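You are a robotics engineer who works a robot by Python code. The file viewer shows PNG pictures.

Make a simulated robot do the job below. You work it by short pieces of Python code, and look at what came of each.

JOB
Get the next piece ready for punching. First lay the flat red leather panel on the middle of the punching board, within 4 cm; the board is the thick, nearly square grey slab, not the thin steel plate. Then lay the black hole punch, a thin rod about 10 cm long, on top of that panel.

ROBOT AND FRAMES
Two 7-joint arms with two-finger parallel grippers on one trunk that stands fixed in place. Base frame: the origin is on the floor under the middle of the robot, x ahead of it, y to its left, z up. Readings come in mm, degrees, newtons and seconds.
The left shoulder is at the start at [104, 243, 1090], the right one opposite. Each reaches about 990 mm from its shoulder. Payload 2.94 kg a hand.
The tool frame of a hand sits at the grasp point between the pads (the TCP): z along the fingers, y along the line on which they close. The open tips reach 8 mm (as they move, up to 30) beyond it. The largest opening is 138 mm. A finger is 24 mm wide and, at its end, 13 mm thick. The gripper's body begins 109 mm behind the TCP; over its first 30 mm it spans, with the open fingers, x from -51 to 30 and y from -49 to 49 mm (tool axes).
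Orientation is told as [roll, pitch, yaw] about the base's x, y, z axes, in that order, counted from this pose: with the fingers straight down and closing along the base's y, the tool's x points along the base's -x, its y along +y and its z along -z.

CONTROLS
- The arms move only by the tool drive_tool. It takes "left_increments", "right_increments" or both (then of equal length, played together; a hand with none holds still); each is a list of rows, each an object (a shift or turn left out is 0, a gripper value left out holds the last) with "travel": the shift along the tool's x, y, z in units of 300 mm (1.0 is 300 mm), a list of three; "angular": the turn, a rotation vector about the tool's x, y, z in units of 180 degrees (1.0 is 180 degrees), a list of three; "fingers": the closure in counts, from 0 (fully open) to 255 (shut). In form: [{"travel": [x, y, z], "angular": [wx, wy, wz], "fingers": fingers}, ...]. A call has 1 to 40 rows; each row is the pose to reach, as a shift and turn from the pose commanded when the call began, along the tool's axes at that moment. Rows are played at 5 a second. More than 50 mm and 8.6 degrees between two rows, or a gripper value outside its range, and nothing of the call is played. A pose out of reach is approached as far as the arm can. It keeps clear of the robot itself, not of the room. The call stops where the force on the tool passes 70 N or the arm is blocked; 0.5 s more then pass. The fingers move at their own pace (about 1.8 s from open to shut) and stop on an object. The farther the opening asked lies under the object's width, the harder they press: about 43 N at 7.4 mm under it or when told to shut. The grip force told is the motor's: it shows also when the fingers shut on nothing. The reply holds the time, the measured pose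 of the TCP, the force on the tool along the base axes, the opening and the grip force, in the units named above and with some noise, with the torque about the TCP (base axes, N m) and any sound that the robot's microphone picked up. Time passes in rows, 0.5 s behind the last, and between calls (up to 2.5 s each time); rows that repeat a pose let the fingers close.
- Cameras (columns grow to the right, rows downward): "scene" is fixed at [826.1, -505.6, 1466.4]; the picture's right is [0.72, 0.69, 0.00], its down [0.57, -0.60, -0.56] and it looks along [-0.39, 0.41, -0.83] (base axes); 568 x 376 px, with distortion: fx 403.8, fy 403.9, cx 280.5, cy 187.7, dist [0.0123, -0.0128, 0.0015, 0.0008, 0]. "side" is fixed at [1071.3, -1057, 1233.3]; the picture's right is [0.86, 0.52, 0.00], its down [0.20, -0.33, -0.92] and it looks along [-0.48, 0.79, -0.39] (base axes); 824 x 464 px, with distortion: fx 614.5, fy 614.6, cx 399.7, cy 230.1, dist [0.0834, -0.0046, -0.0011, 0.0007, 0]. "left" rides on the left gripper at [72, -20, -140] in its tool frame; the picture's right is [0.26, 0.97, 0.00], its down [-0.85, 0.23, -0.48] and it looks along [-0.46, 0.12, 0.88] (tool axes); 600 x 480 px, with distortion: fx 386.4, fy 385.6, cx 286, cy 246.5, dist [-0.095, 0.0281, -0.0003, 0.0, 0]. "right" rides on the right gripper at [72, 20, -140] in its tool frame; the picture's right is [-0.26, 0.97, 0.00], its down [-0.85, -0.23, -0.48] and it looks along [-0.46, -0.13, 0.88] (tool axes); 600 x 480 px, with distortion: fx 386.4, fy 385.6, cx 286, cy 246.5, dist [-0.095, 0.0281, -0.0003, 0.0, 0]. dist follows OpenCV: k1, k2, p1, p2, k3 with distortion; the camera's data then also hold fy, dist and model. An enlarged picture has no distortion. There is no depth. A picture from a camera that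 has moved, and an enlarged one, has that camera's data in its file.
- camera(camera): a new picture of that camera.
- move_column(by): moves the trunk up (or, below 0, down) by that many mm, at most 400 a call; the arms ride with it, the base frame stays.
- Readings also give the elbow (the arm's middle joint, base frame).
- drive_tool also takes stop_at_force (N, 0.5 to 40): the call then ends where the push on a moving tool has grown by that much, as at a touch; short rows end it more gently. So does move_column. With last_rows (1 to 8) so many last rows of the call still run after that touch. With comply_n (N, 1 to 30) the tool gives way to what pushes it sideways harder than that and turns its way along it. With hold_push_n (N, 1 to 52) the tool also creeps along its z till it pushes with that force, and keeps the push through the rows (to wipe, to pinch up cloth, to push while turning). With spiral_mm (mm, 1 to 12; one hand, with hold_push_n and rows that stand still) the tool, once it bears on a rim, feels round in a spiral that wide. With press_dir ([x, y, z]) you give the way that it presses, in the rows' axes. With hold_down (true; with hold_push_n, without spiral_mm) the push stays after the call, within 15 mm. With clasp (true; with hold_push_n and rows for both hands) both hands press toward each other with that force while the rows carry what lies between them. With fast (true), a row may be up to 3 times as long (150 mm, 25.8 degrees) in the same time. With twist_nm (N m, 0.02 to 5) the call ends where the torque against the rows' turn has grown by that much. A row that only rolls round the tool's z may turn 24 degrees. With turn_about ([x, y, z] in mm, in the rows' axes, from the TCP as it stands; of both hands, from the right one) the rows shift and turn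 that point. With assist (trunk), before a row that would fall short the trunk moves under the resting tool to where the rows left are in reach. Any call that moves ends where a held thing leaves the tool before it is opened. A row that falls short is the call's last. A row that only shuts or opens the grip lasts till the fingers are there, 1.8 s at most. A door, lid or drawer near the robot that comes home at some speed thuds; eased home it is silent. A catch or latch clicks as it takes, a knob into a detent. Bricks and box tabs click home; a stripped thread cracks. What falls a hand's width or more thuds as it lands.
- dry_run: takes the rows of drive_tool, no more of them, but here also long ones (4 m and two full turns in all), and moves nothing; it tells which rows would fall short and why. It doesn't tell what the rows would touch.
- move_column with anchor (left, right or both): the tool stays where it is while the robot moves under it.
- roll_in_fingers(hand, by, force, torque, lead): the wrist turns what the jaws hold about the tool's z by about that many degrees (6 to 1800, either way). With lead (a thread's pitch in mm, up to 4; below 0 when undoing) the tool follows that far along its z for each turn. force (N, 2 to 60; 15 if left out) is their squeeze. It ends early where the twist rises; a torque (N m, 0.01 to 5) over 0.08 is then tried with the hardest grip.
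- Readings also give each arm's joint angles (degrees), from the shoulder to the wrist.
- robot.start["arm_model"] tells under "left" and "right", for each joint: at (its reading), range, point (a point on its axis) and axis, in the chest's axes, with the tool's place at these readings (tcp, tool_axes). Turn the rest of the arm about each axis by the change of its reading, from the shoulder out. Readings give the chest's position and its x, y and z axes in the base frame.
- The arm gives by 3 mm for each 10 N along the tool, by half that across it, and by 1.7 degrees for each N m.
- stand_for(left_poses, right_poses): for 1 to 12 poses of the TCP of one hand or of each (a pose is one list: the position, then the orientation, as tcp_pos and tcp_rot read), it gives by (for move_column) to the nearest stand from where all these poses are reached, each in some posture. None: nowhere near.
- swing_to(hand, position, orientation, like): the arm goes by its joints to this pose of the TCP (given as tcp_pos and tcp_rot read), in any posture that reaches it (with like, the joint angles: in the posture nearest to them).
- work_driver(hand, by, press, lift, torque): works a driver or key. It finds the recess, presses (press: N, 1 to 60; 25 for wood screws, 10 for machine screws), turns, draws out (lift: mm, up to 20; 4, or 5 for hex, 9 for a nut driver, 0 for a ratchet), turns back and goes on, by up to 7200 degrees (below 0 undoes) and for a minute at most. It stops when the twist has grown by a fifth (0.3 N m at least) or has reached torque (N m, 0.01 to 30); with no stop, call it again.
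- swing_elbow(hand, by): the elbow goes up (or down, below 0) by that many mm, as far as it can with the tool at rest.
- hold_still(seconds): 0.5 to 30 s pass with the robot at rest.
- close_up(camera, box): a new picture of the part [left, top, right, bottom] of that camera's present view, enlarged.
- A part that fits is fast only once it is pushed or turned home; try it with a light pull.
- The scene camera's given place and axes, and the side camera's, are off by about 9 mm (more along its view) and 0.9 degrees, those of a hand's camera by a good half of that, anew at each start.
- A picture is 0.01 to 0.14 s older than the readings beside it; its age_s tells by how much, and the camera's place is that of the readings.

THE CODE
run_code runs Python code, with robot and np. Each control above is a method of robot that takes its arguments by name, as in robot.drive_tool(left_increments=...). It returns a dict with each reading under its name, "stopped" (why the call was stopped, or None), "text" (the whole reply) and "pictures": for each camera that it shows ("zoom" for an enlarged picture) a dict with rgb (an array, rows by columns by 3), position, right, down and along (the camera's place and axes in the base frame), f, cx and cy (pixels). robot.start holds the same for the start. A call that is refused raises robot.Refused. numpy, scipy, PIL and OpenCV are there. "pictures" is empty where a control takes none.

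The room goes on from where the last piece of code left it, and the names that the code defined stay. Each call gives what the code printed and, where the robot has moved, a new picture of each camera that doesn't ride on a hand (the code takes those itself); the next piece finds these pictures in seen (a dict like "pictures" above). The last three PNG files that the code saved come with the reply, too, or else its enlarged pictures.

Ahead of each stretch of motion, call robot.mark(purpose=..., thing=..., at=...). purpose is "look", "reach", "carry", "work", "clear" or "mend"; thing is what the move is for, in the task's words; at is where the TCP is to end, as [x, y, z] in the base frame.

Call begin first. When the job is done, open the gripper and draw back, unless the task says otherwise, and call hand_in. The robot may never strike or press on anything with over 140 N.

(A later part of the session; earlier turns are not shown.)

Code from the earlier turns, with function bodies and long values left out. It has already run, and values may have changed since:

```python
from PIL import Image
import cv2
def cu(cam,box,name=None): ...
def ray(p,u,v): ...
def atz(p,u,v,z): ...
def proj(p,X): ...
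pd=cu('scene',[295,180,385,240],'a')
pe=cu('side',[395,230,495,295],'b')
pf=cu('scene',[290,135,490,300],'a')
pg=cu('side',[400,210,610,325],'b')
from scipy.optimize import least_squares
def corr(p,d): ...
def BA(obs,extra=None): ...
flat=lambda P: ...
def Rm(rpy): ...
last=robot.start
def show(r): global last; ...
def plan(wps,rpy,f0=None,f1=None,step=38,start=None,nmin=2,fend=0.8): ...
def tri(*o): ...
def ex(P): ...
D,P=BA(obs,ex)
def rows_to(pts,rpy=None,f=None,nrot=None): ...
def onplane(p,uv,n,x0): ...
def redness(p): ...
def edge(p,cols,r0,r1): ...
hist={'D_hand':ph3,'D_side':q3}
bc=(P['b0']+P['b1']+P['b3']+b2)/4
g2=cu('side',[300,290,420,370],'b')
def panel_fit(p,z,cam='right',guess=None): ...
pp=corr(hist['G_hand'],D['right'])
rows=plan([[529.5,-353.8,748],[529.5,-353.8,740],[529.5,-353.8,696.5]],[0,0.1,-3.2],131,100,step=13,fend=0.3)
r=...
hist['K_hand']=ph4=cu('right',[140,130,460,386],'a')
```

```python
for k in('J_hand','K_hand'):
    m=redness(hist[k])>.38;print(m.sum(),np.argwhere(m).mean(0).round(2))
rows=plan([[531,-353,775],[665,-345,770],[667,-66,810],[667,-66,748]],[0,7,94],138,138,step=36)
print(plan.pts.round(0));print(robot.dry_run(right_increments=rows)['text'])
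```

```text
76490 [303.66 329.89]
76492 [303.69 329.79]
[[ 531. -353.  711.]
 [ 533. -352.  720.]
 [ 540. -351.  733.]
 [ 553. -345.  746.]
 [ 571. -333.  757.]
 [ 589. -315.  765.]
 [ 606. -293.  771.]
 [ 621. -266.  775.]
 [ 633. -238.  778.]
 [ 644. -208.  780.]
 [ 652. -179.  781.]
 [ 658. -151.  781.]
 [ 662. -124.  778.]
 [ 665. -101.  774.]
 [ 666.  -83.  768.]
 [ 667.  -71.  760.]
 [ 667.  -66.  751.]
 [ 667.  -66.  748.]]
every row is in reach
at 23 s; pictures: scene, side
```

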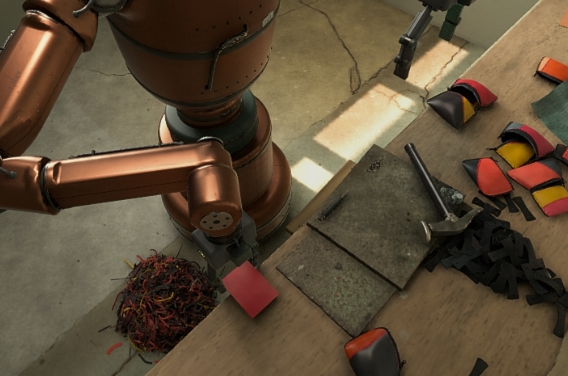

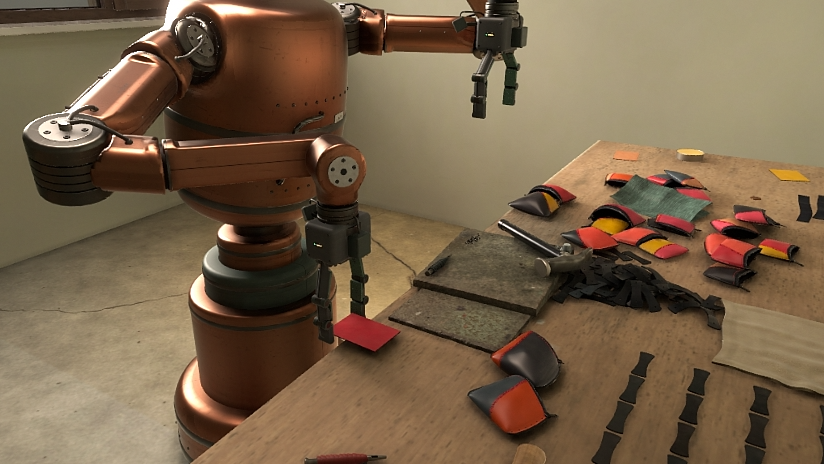

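```python
robot.mark(purpose='carry',thing='red leather panel',at=[667,-66,731.5])
r=robot.drive_tool(right_increments=rows);show(r)
hist['L_full']=pL=robot.camera(camera='right')['pictures']['right'];Image.fromarray(pL['rgb']).save('a.png')
hist['L_hand']=cu('right',[140,130,460,386])
m=redness(hist['L_hand'])>.38;print(m.sum(),np.argwhere(m).mean(0).round(2))
hist['L_side']=cu('side',[400,210,610,325],'b')
```

```text
{'stopped': None, 'time': 27.2, 'right_tcp_pos': [665.8, -66.9, 748.7], 'right_tcp_rot': [-0.2, 7.2, 94.2], 'right_contact_force': [-0.4, -0.8, 1.1], 'right_wrist_torque': [-0.02, 0.02, 0.0], 'right_grip_width': 69.3, 'right_gripper_force': 24.8, 'right_joint angles': [79.4, 32.9, -65.7, 90.1, 72.9, -98.1, -23.5], 'right_elbow': [457.5, -330.1, 998.7], "right joints allow a turn about the tool's z of": [200.0, -150.0]}
76638 [304.38 329.66]
at 27 s; pictures: scene, side, a.png, b.png
```

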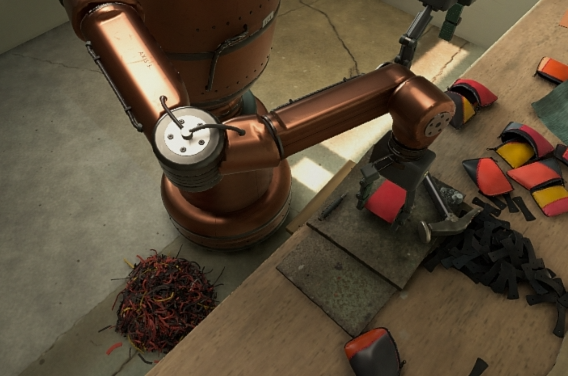

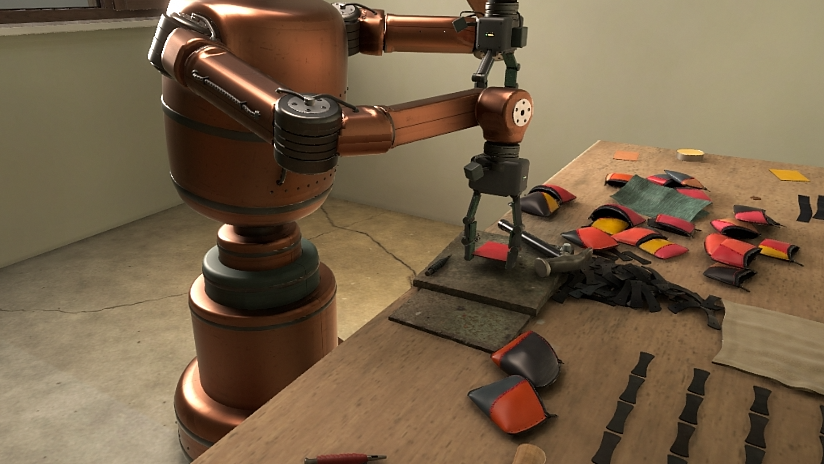

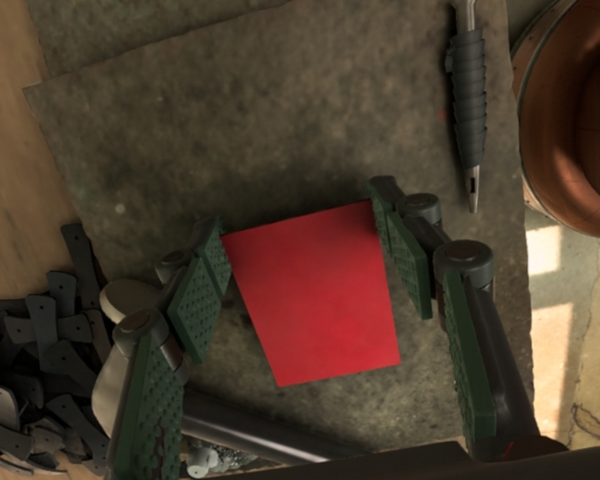

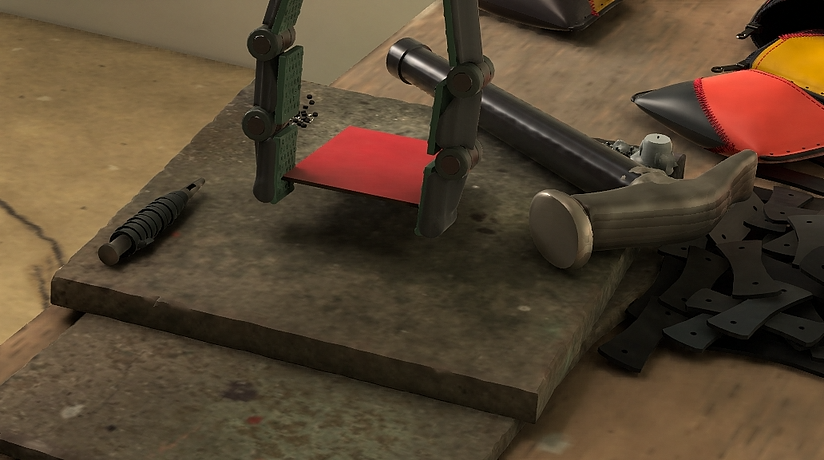

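```python
pp=corr(pL,D['right'])
print('b3',tri((pp,23,88),(corr(pf,D['scene']),311,348),(corr(pg,D['side']),537,393)))
print('tip',tri((pp,474,211),(corr(pd,D['scene']),337,72),(corr(pe,D['side']),458,175)))
robot.mark(purpose='carry',thing='red leather panel',at=[666.5,-66.3,731.5])
zs=[746,742,738,735.5,733.8,732.6,731.6,730.6,729.6,728.6,727.6]
r=robot.drive_tool(right_increments=rows_to([[666.5,-66.3,z] for z in zs],f=138),stop_at_force=2.5);show(r)
hist['M_side']=cu('side',[440,225,560,295],'b')
```

```text
b3 (array([ 789.9, -156.1,  704. ]), [1.7, 1.2, 0.8])
tip (array([578.3, -55.8, 712.9]), [1.5, 0.9, 0.7])
{'stopped': "stopped in row 8 (right hand): the force on the tool changed by as much as was asked; the commanded pose now lies on the row's line, as far along as the tool got", 'time': 29.3, 'right_tcp_pos': [665.1, -64.8, 733.8], 'right_tcp_rot': [-0.1, 7.2, 94.2], 'right_contact_force': [-0.6, -1.0, 2.0], 'right_wrist_torque': [-0.03, 0.08, 0.04], 'right_grip_width': 69.3, 'right_gripper_force': 25.1, 'right_joint angles': [78.6, 32.2, -66.5, 88.9, 71.8, -97.0, -24.1], 'right_elbow': [455.7, -325.5, 990.5], "right joints allow a turn about the tool's z of": [200.0, -150.0]}
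at 29 s; pictures: scene, side, b.png
```

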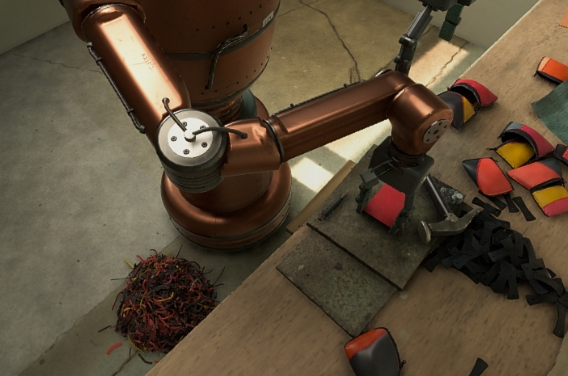

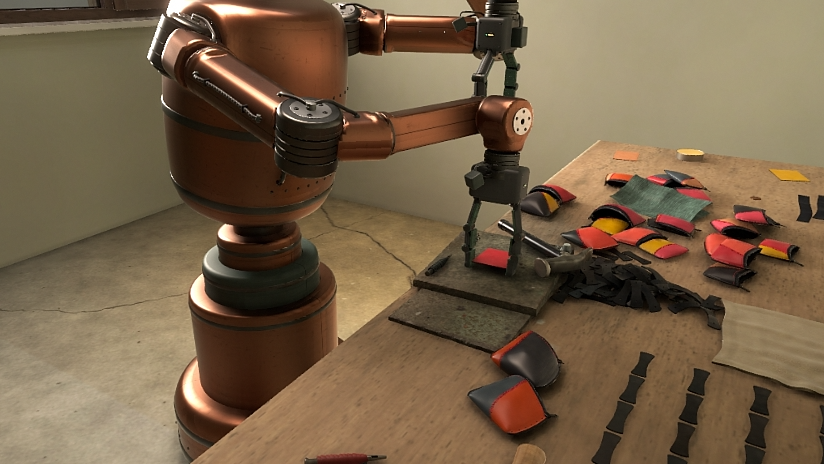

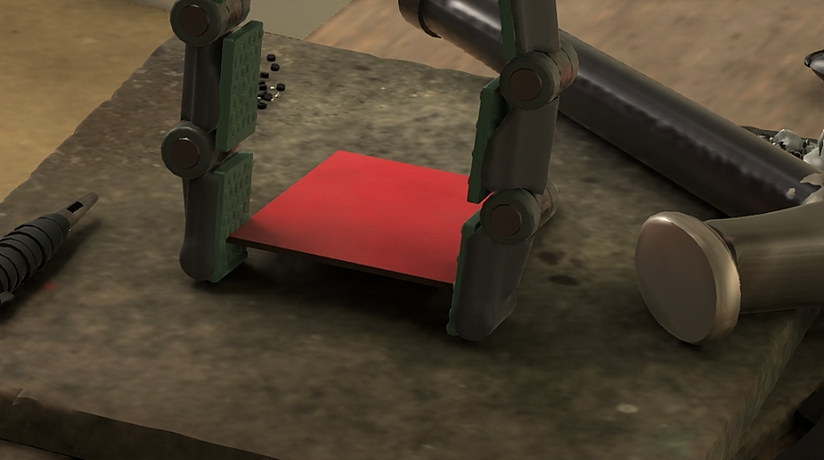

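```python
robot.mark(purpose='clear',thing='red leather panel',at=[666,-65.5,734])
r=robot.drive_tool(right_increments=[{'fingers':106}]);show(r)
hist['N_side']=cu('side',[440,225,560,295],'b')
hist['N_hand']=pN=cu('right',[340,0,600,225],'a')
print(panel_fit(hist['N_side'],707,'side'))
```

```text
{'stopped': None, 'time': 30.2, 'right_tcp_pos': [664.3, -64.9, 733.7], 'right_tcp_rot': [-0.1, 7.1, 94.3], 'right_contact_force': [-0.2, 0.1, -0.3], 'right_mean force': [-0.14, -0.29, 0.75], 'right_wrist_torque': [0.0, 0.0, 0.04], 'right_grip_width': 80.5, 'right_gripper_force': 0.1, 'right_joint angles': [78.5, 32.2, -66.4, 89.1, 71.9, -97.1, -24.0], 'right_elbow': [454.4, -328.8, 990.9], "right joints allow a turn about the tool's z of": [200.0, -150.0]}
[662.86 -24.61 -85.81  98.48  69.51]
at 30 s; pictures: scene, side, b.png, a.png
```

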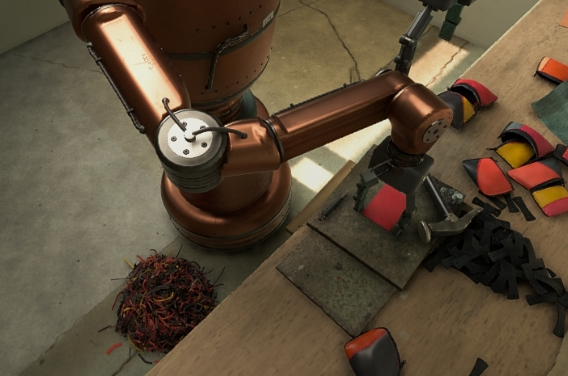

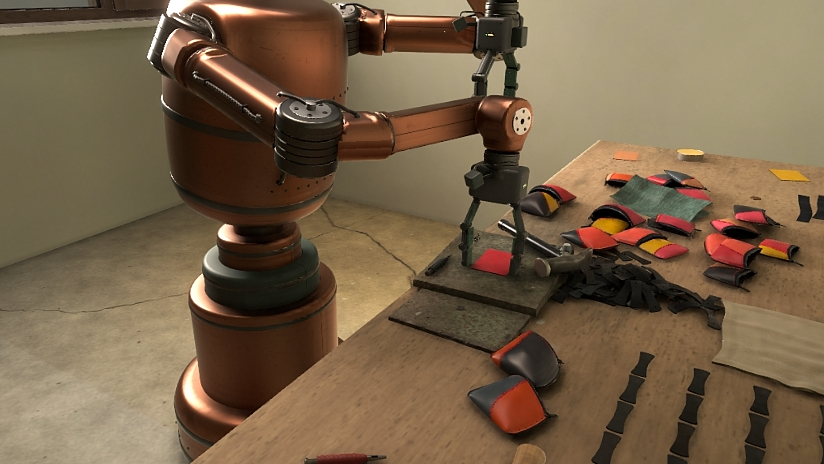

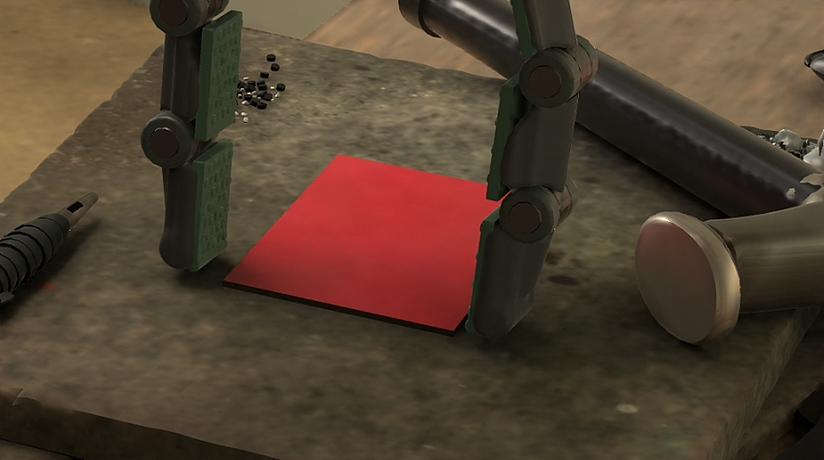

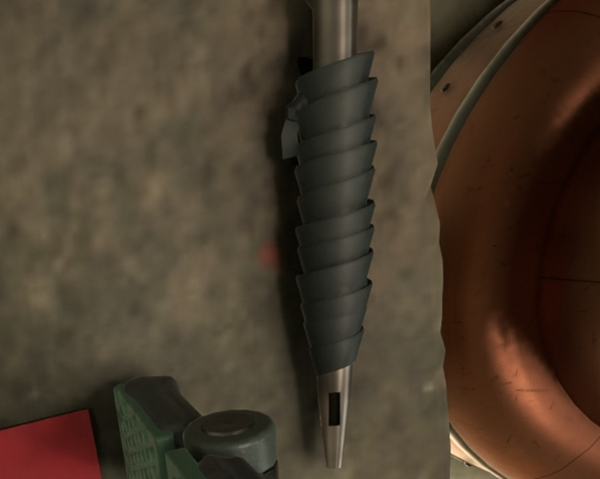

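```python
pp=corr(pN,D['right'])
for uv in[(333,467),(335,10),(295,168),(376,168),(298,280),(372,280)]: print(atz(pp,*uv,713.3).round(1))
a=atz(pp,333,467,713.3);b=atz(pp,335,10,713.3);e=(a-b)/np.linalg.norm(a-b)
yawp=np.degrees(np.arctan2(e[1],e[0]));gp=a-e*54;print(yawp,gp)
assert abs(yawp-90)<4 and np.linalg.norm(gp[:2]-[578.5,-109])<5
rows=plan([[665,-62,785],[gp[0],gp[1],795],[gp[0],gp[1],762]],[0,0,yawp],step=26)
for i,row in enumerate(rows): row['fingers']=106 if i<2 else 182
print(plan.pts.round(0))
robot.mark(purpose='reach',thing='black hole punch',at=[float(gp[0]),float(gp[1]),737.5])
r=robot.drive_tool(right_increments=rows);show(r)
hist['O_hand']=pO=cu('right',[160,60,440,284],'a')
hist['O_side']=cu('side',[400,220,530,295],'b')
```

```text
[578.4 -56.5 713.3]
[ 577.8 -147.6  713.3]
[ 585.6 -121.6  713.3]
[ 570.  -118.5  713.3]
[585.4 -99.6 713.3]
[570.5 -96.8 713.3]
89.61397756484433 [ 578.0826988  -110.49124171  713.3       ]
[[ 664.  -65.  739.]
 [ 660.  -67.  753.]
 [ 647.  -73.  768.]
 [ 627.  -83.  778.]
 [ 606.  -95.  781.]
 [ 588. -105.  777.]
 [ 579. -110.  768.]
 [ 578. -110.  762.]]
{'stopped': None, 'time': 32.3, 'right_tcp_pos': [580.2, -110.5, 761.3], 'right_tcp_rot': [0.2, -0.1, 89.7], 'right_contact_force': [0.4, 0.6, -0.6], 'right_wrist_torque': [-0.02, -0.02, 0.0], 'right_grip_width': 39.0, 'right_gripper_force': 0.1, 'right_joint angles': [69.8, 46.5, -58.5, 114.3, 75.9, -97.4, -11.7], 'right_elbow': [413.8, -429.4, 982.8], "right joints allow a turn about the tool's z of": [190.0, -160.0]}
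at 32 s; pictures: scene, side, a.png, b.png
```

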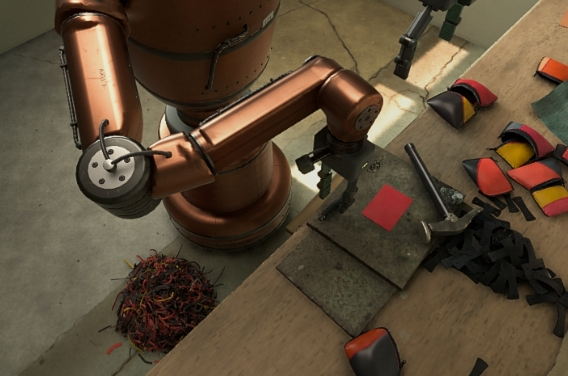

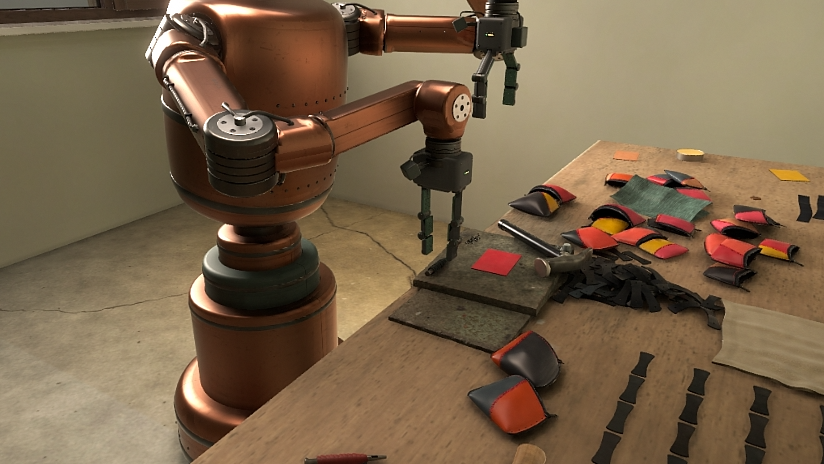

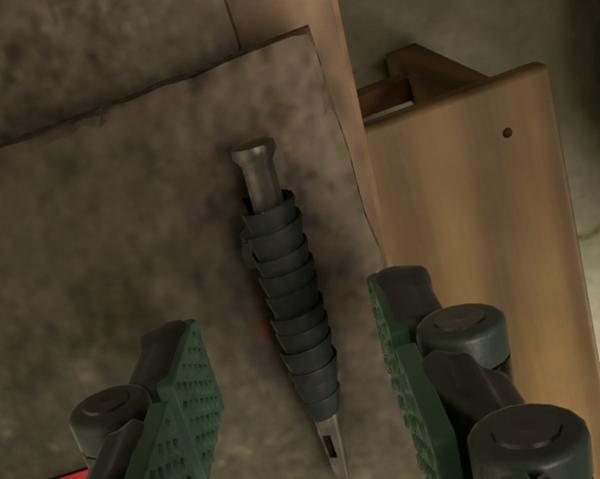

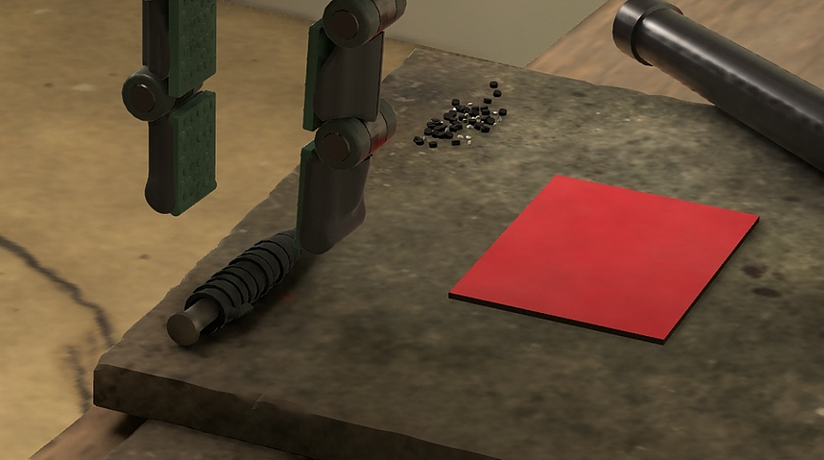

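```python
pp=corr(pO,D['right'])
a=atz(pp,339,470,713.3);b=atz(pp,254,155,713.3);print(a,b)
gx=(a[0]+b[0])/2
assert abs(gx-578.3)<3
robot.mark(purpose='reach',thing='black hole punch',at=[float(gx),-110,737])
p0=np.array(last['right_tcp_pos']);g=np.array([gx,-110.0])
zs=[758,753.5,749,744.5,741,738.7,737.4,736.6]
pts=[np.r_[p0[:2]+(g-p0[:2])*min(1,(i+1)/3),z] for i,z in enumerate(zs)]
r=robot.drive_tool(right_increments=rows_to(pts,f=182),stop_at_force=3);show(r)
hist['P_hand']=cu('right',[160,60,440,284],'a')
hist['P_side']=cu('side',[400,230,480,290],'b')
```

```text
[577.25730192 -61.05739152 713.3       ] [ 576.06785393 -150.67599993  713.3       ]
{'stopped': None, 'time': 34.3, 'right_tcp_pos': [575.6, -111.8, 738.1], 'right_tcp_rot': [0.3, -0.1, 89.7], 'right_contact_force': [0.3, 0.2, 0.1], 'right_wrist_torque': [0.02, -0.02, -0.02], 'right_grip_width': 39.0, 'right_gripper_force': 0.1, 'right_joint angles': [67.9, 45.9, -60.0, 114.0, 73.3, -95.7, -12.0], 'right_elbow': [407.7, -427.2, 967.8], "right joints allow a turn about the tool's z of": [190.0, -160.0]}
at 34 s; pictures: scene, side, a.png, b.png
```

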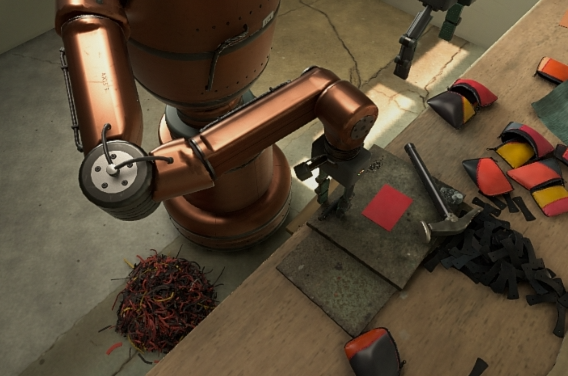

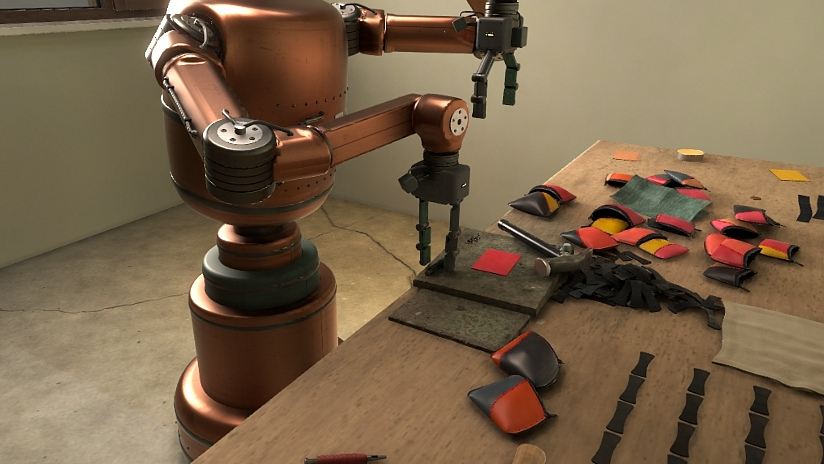

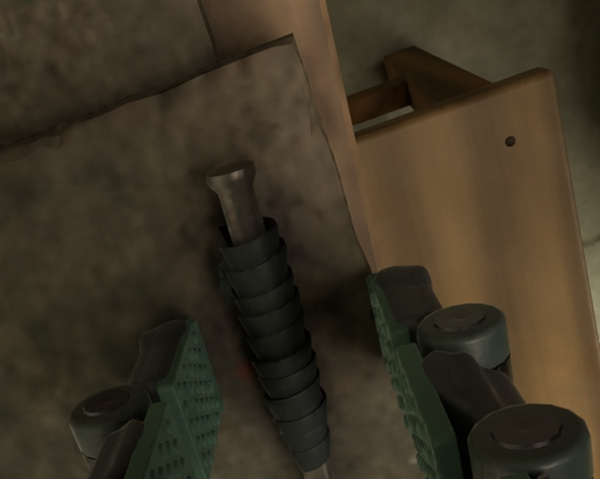

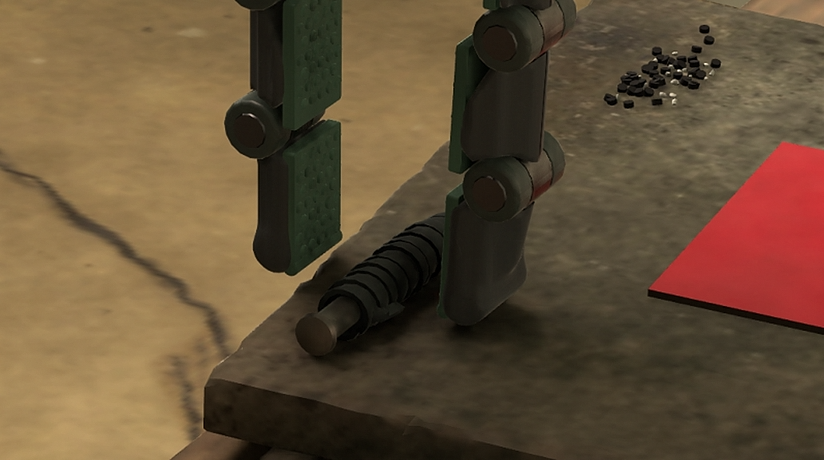

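```python
robot.mark(purpose='reach',thing='black hole punch',at=[578,-111,736.5])
rows=[{'travel':[0,-2.2/300,1.6/300],'fingers':f} for f in(200,218,240,240)]
r=robot.drive_tool(right_increments=rows);show(r)
hist['Q_hand']=cu('right',[160,90,440,314],'a')
hist['Q_side']=cu('side',[400,230,480,290],'b')
```

```text
{'stopped': None, 'time': 35.7, 'right_tcp_pos': [576.4, -111.7, 735.3], 'right_tcp_rot': [-0.3, -0.1, 89.7], 'right_contact_force': [0.2, 0.1, 0.5], 'right_mean force': [-0.08, 0.24, 0.03], 'right_wrist_torque': [0.02, -0.01, -0.01], 'right_grip_width': 13.1, 'right_gripper_force': 25.1, 'right_joint angles': [67.8, 45.9, -60.2, 114.1, 72.5, -95.3, -12.0], 'right_elbow': [406.8, -425.1, 967.6], "right joints allow a turn about the tool's z of": [190.0, -160.0]}
at 36 s; pictures: scene, side, a.png, b.png
```

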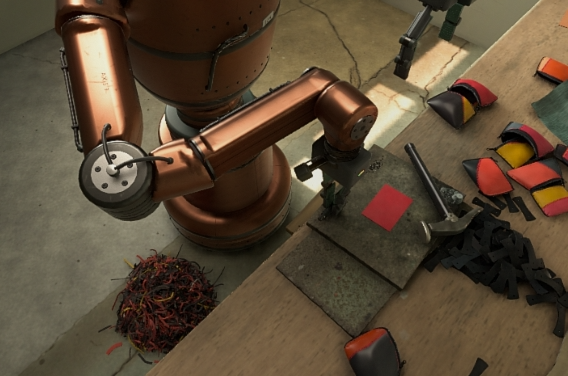

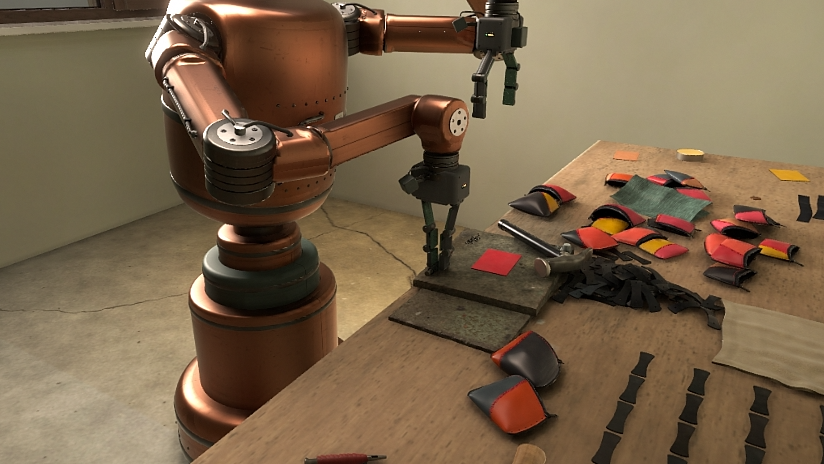

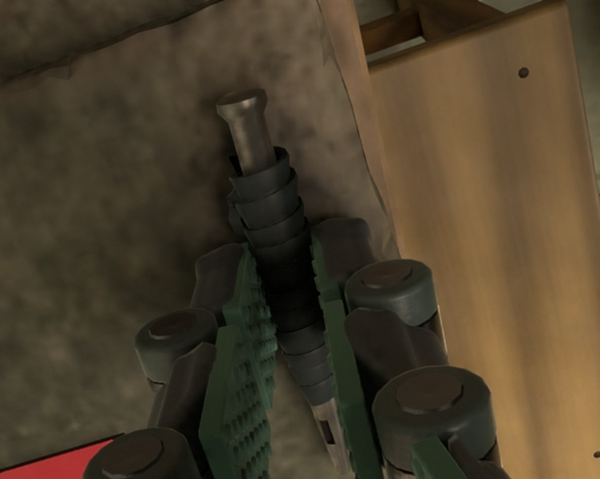

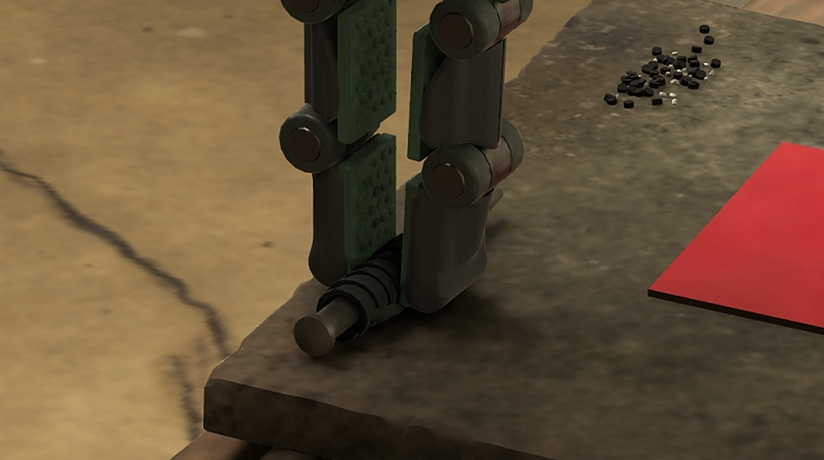

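```python
pan=panel_fit(hist['O_side'],707,'side');print(pan)
ax=np.array([np.cos(np.radians(94.2)),np.sin(np.radians(94.2))])
goal=pan[:2]-ax*7;print(goal)
robot.mark(purpose='carry',thing='black hole punch',at=[float(goal[0]),float(goal[1]),737.5])
r=robot.drive_tool(right_increments=[{'travel':[0,-y/300,-z/300],'fingers':240} for y,z in((0,1.5),(0.5,5),(1.5,8))]);show(r)
hist['R_hand']=cu('right',[160,90,440,314],'a')
hist['R_side']=cu('side',[400,230,480,290],'b')
```

```text
[663.14 -25.35 -85.65  99.91  70.05]
[663.65266738 -32.33120134]
{'stopped': None, 'time': 37.5, 'right_tcp_pos': [579.0, -110.6, 743.7], 'right_tcp_rot': [-0.3, 0.0, 89.7], 'right_contact_force': [0.5, 0.1, -0.4], 'right_wrist_torque': [0.02, 0.02, 0.0], 'right_grip_width': 13.1, 'right_gripper_force': 24.1, 'right_joint angles': [68.5, 46.0, -59.7, 114.1, 73.4, -95.9, -11.9], 'right_elbow': [409.6, -427.0, 973.2], "right joints allow a turn about the tool's z of": [190.0, -160.0]}
at 37 s; pictures: scene, side, a.png, b.png
```

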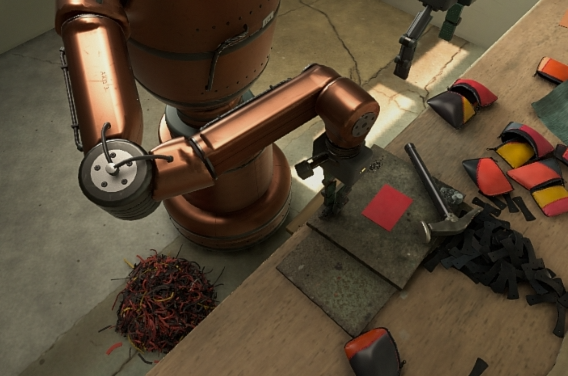

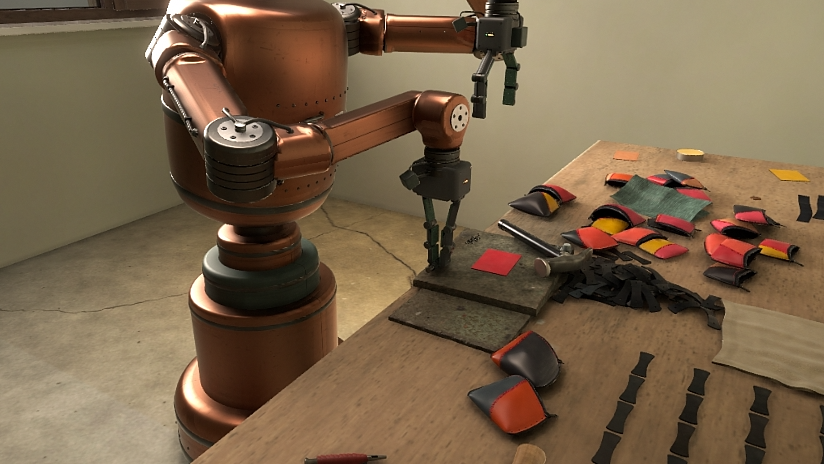

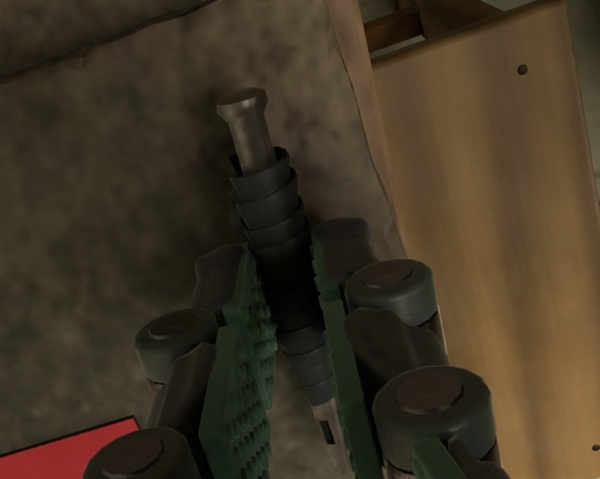

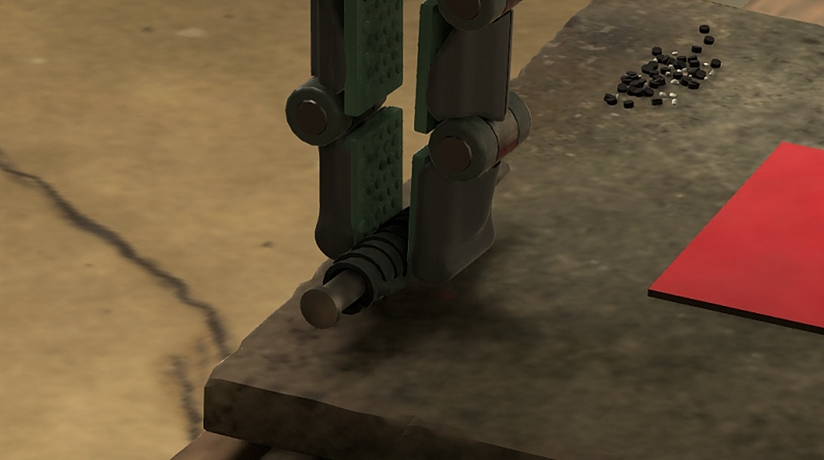

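```python
rows=plan([[585,-105,772],[goal[0],goal[1],778],[goal[0],goal[1],745]],[0,0,94.2],240,240,step=24)
r=robot.drive_tool(right_increments=rows);show(r)
if r['stopped'] is None and r['right_gripper_force']>15 and r['right_grip_width']>11.5:
    zs=[742.5,740.5,739.2,738.2,737.3,736.4,735.5,734.6,733.7]
    r=robot.drive_tool(right_increments=rows_to([[goal[0],goal[1],z] for z in zs],f=240),stop_at_force=2);show(r)
hist['S_hand']=cu('right',[140,80,460,336],'a')
hist['S_side']=cu('side',[455,230,545,290],'b')
```

```text
{'stopped': None, 'time': 39.6, 'right_tcp_pos': [663.7, -31.8, 744.0], 'right_tcp_rot': [0.1, -0.1, 94.2], 'right_contact_force': [-0.3, 0.4, -0.4], 'right_wrist_torque': [-0.02, 0.02, 0.0], 'right_grip_width': 13.1, 'right_gripper_force': 24.6, 'right_joint angles': [77.5, 31.3, -62.3, 89.1, 73.6, -94.4, -24.2], 'right_elbow': [457.1, -322.8, 984.7], "right joints allow a turn about the tool's z of": [210.0, -150.0]}
{'stopped': "stopped in row 8 (right hand): the force on the tool changed by as much as was asked; the commanded pose now lies on the row's line, as far along as the tool got", 'time': 41.7, 'right_tcp_pos': [664.4, -32.7, 737.6], 'right_tcp_rot': [0.1, -0.2, 94.1], 'right_contact_force': [-1.3, -0.8, 1.7], 'right_wrist_torque': [0.04, 0.03, -0.01], 'right_grip_width': 13.1, 'right_gripper_force': 24.5, 'right_joint angles': [77.0, 31.1, -62.6, 88.8, 73.1, -93.9, -24.4], 'right_elbow': [453.8, -325.1, 979.0], "right joints allow a turn about the tool's z of": [210.0, -150.0]}
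at 42 s; pictures: scene, side, a.png, b.png
```

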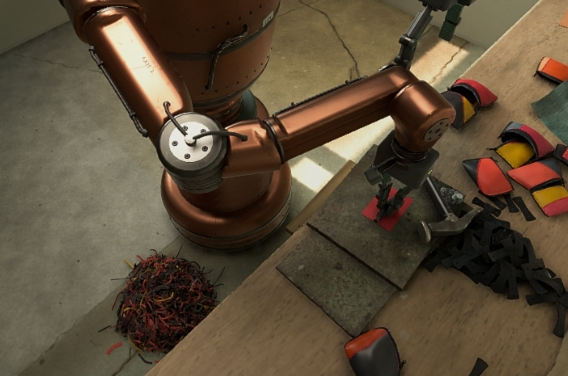

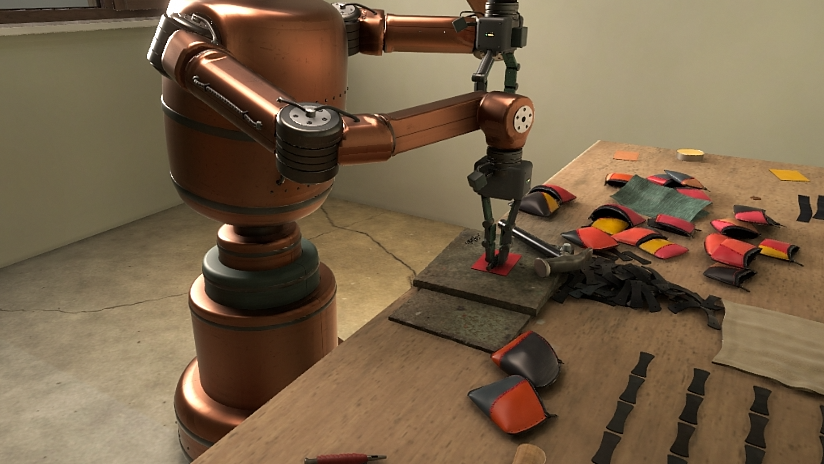

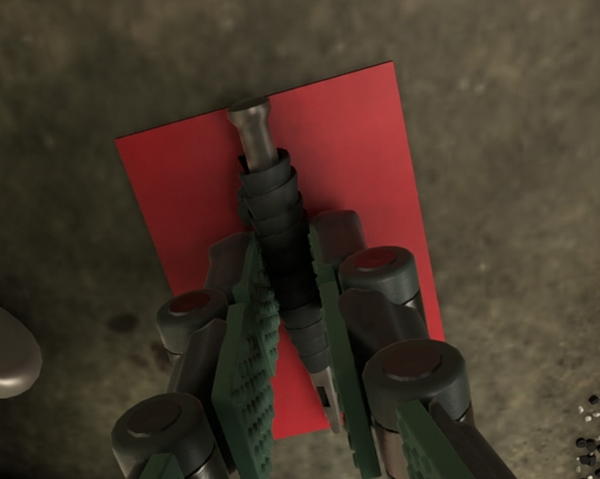

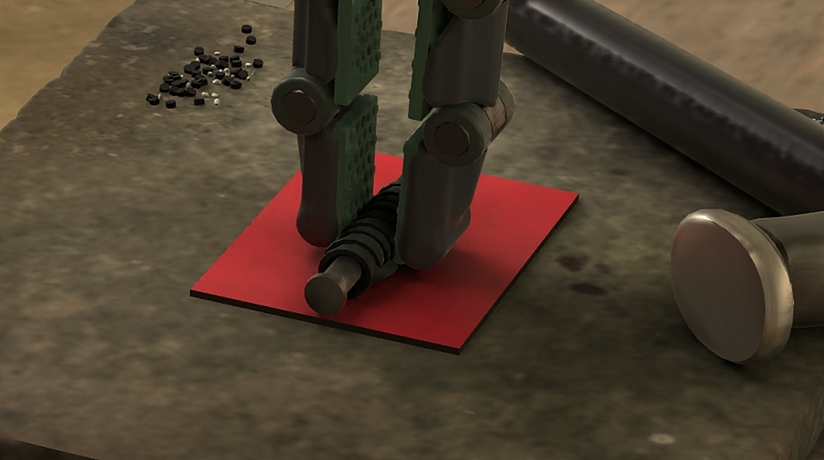

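```python
robot.mark(purpose='clear',thing='black hole punch',at=[664,-32.5,738.5])
r=robot.drive_tool(right_increments=[{'travel':[0,0,-z/300],'fingers':f} for z,f in((0,224),(0.6,212),(1.2,200))]);show(r)
hist['T_hand']=cu('right',[140,80,460,336],'a')
hist['T_side']=cu('side',[455,230,545,290],'b')
```

```text
{'stopped': None, 'time': 43.6, 'right_tcp_pos': [663.5, -32.4, 738.6], 'right_tcp_rot': [0.2, -0.2, 94.1], 'right_contact_force': [0.9, 0.0, -0.3], 'right_wrist_torque': [-0.03, 0.0, 0.02], 'right_grip_width': 29.6, 'right_gripper_force': 0.1, 'right_joint angles': [77.2, 31.0, -62.5, 88.6, 73.3, -94.0, -24.5], 'right_elbow': [456.5, -325.1, 981.3], "right joints allow a turn about the tool's z of": [210.0, -150.0]}
at 44 s; pictures: scene, side, a.png, b.png
```

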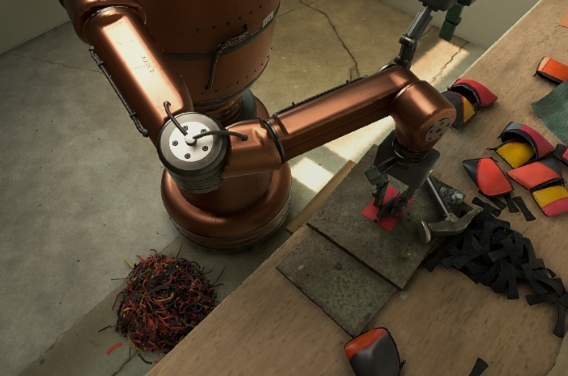

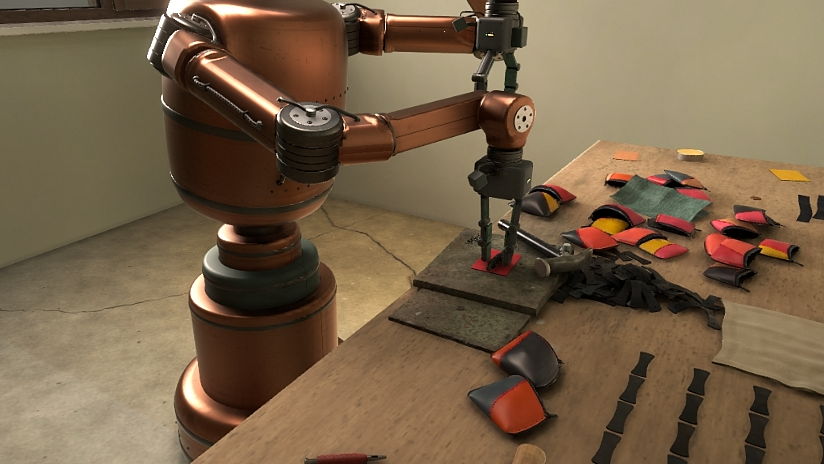

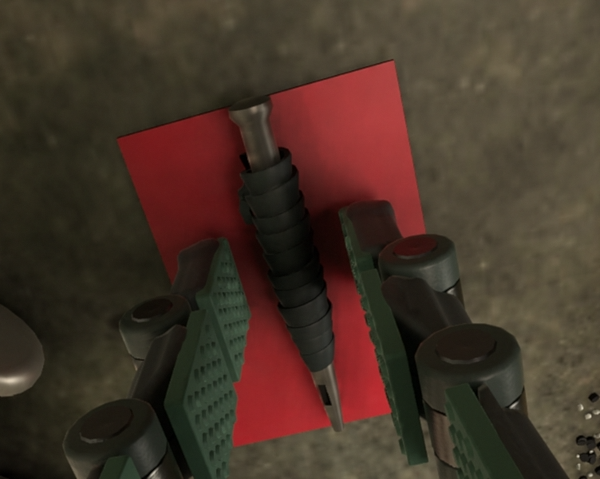

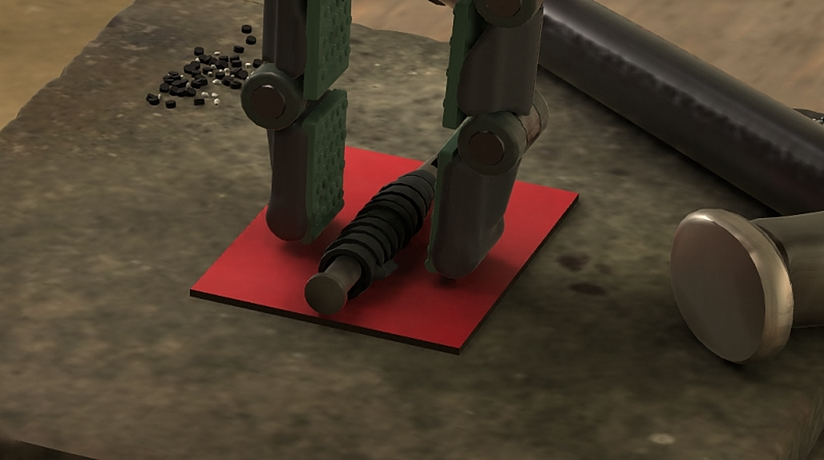

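```python
rows=plan([[663.5,-32.4,810],[660,-60,860],[610,-170,865]],[0,0,94],step=36)
for i,row in enumerate(rows): row['fingers']=200 if i<1 else (180 if i<3 else 0)
t=robot.dry_run(right_increments=rows)['text'];print(t)
assert 'every row' in t
robot.mark(purpose='clear',thing='black hole punch',at=[610,-170,865])
r=robot.drive_tool(right_increments=rows);show(r)
u1=cu('scene',[290,135,490,300],'a');u2=cu('side',[455,230,545,290],'b')
print('board middle',bc.round(1),'panel',panel_fit(u2,707,'side'))
```

```text
every row is in reach
{'stopped': None, 'time': 46.0, 'right_tcp_pos': [610.3, -170.2, 865.7], 'right_tcp_rot': [0.0, 0.2, 94.1], 'right_contact_force': [0.3, -1.1, 0.4], 'right_wrist_torque': [0.01, -0.02, 0.01], 'right_grip_width': 138.1, 'right_gripper_force': 0.1, 'right_joint angles': [78.4, 55.7, -53.8, 112.0, 88.4, -100.9, -22.8], 'right_elbow': [407.2, -459.1, 1055.2], "right joints allow a turn about the tool's z of": [190.0, -150.0]}
board middle [664.2 -25.6 703.5] panel [663.21 -25.43 -85.62  99.98  70.01]
at 46 s; pictures: scene, side, a.png, b.png
```

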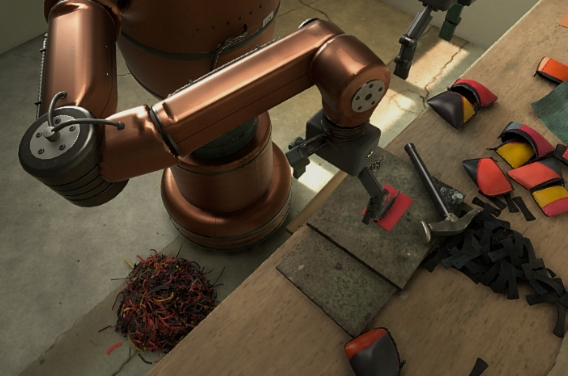

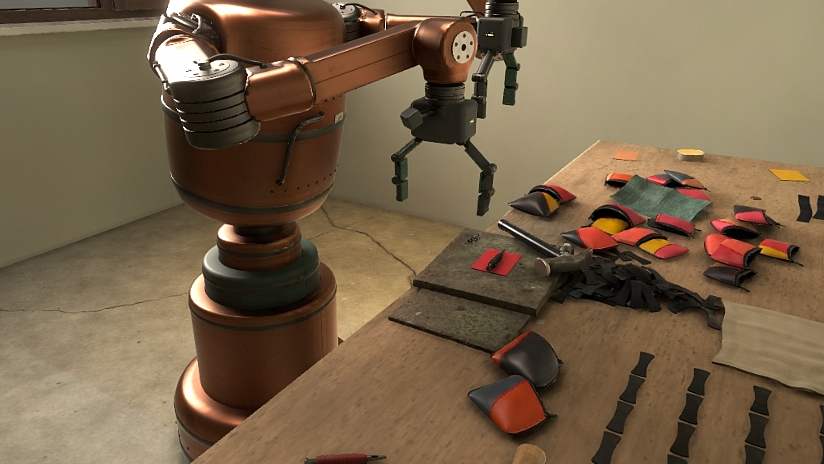

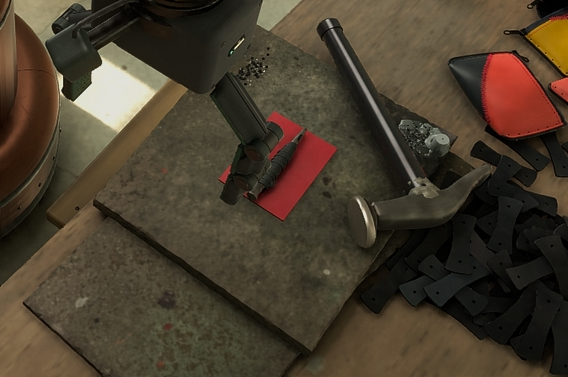

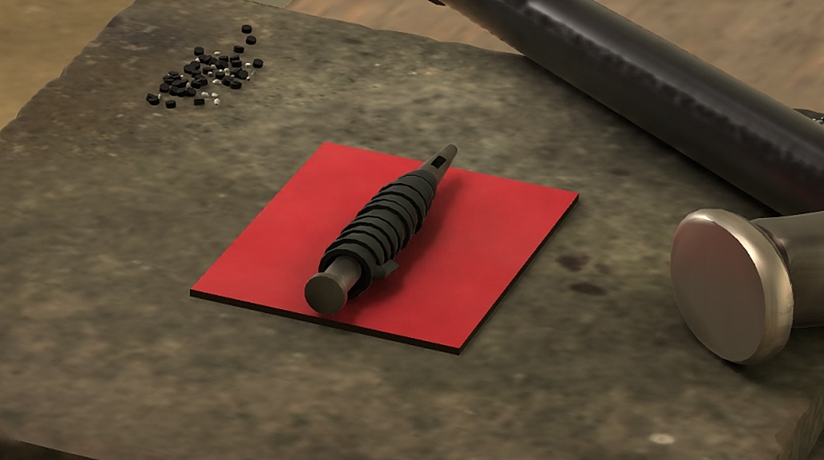

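Request:
hand_in()

```text
Handed in.
```

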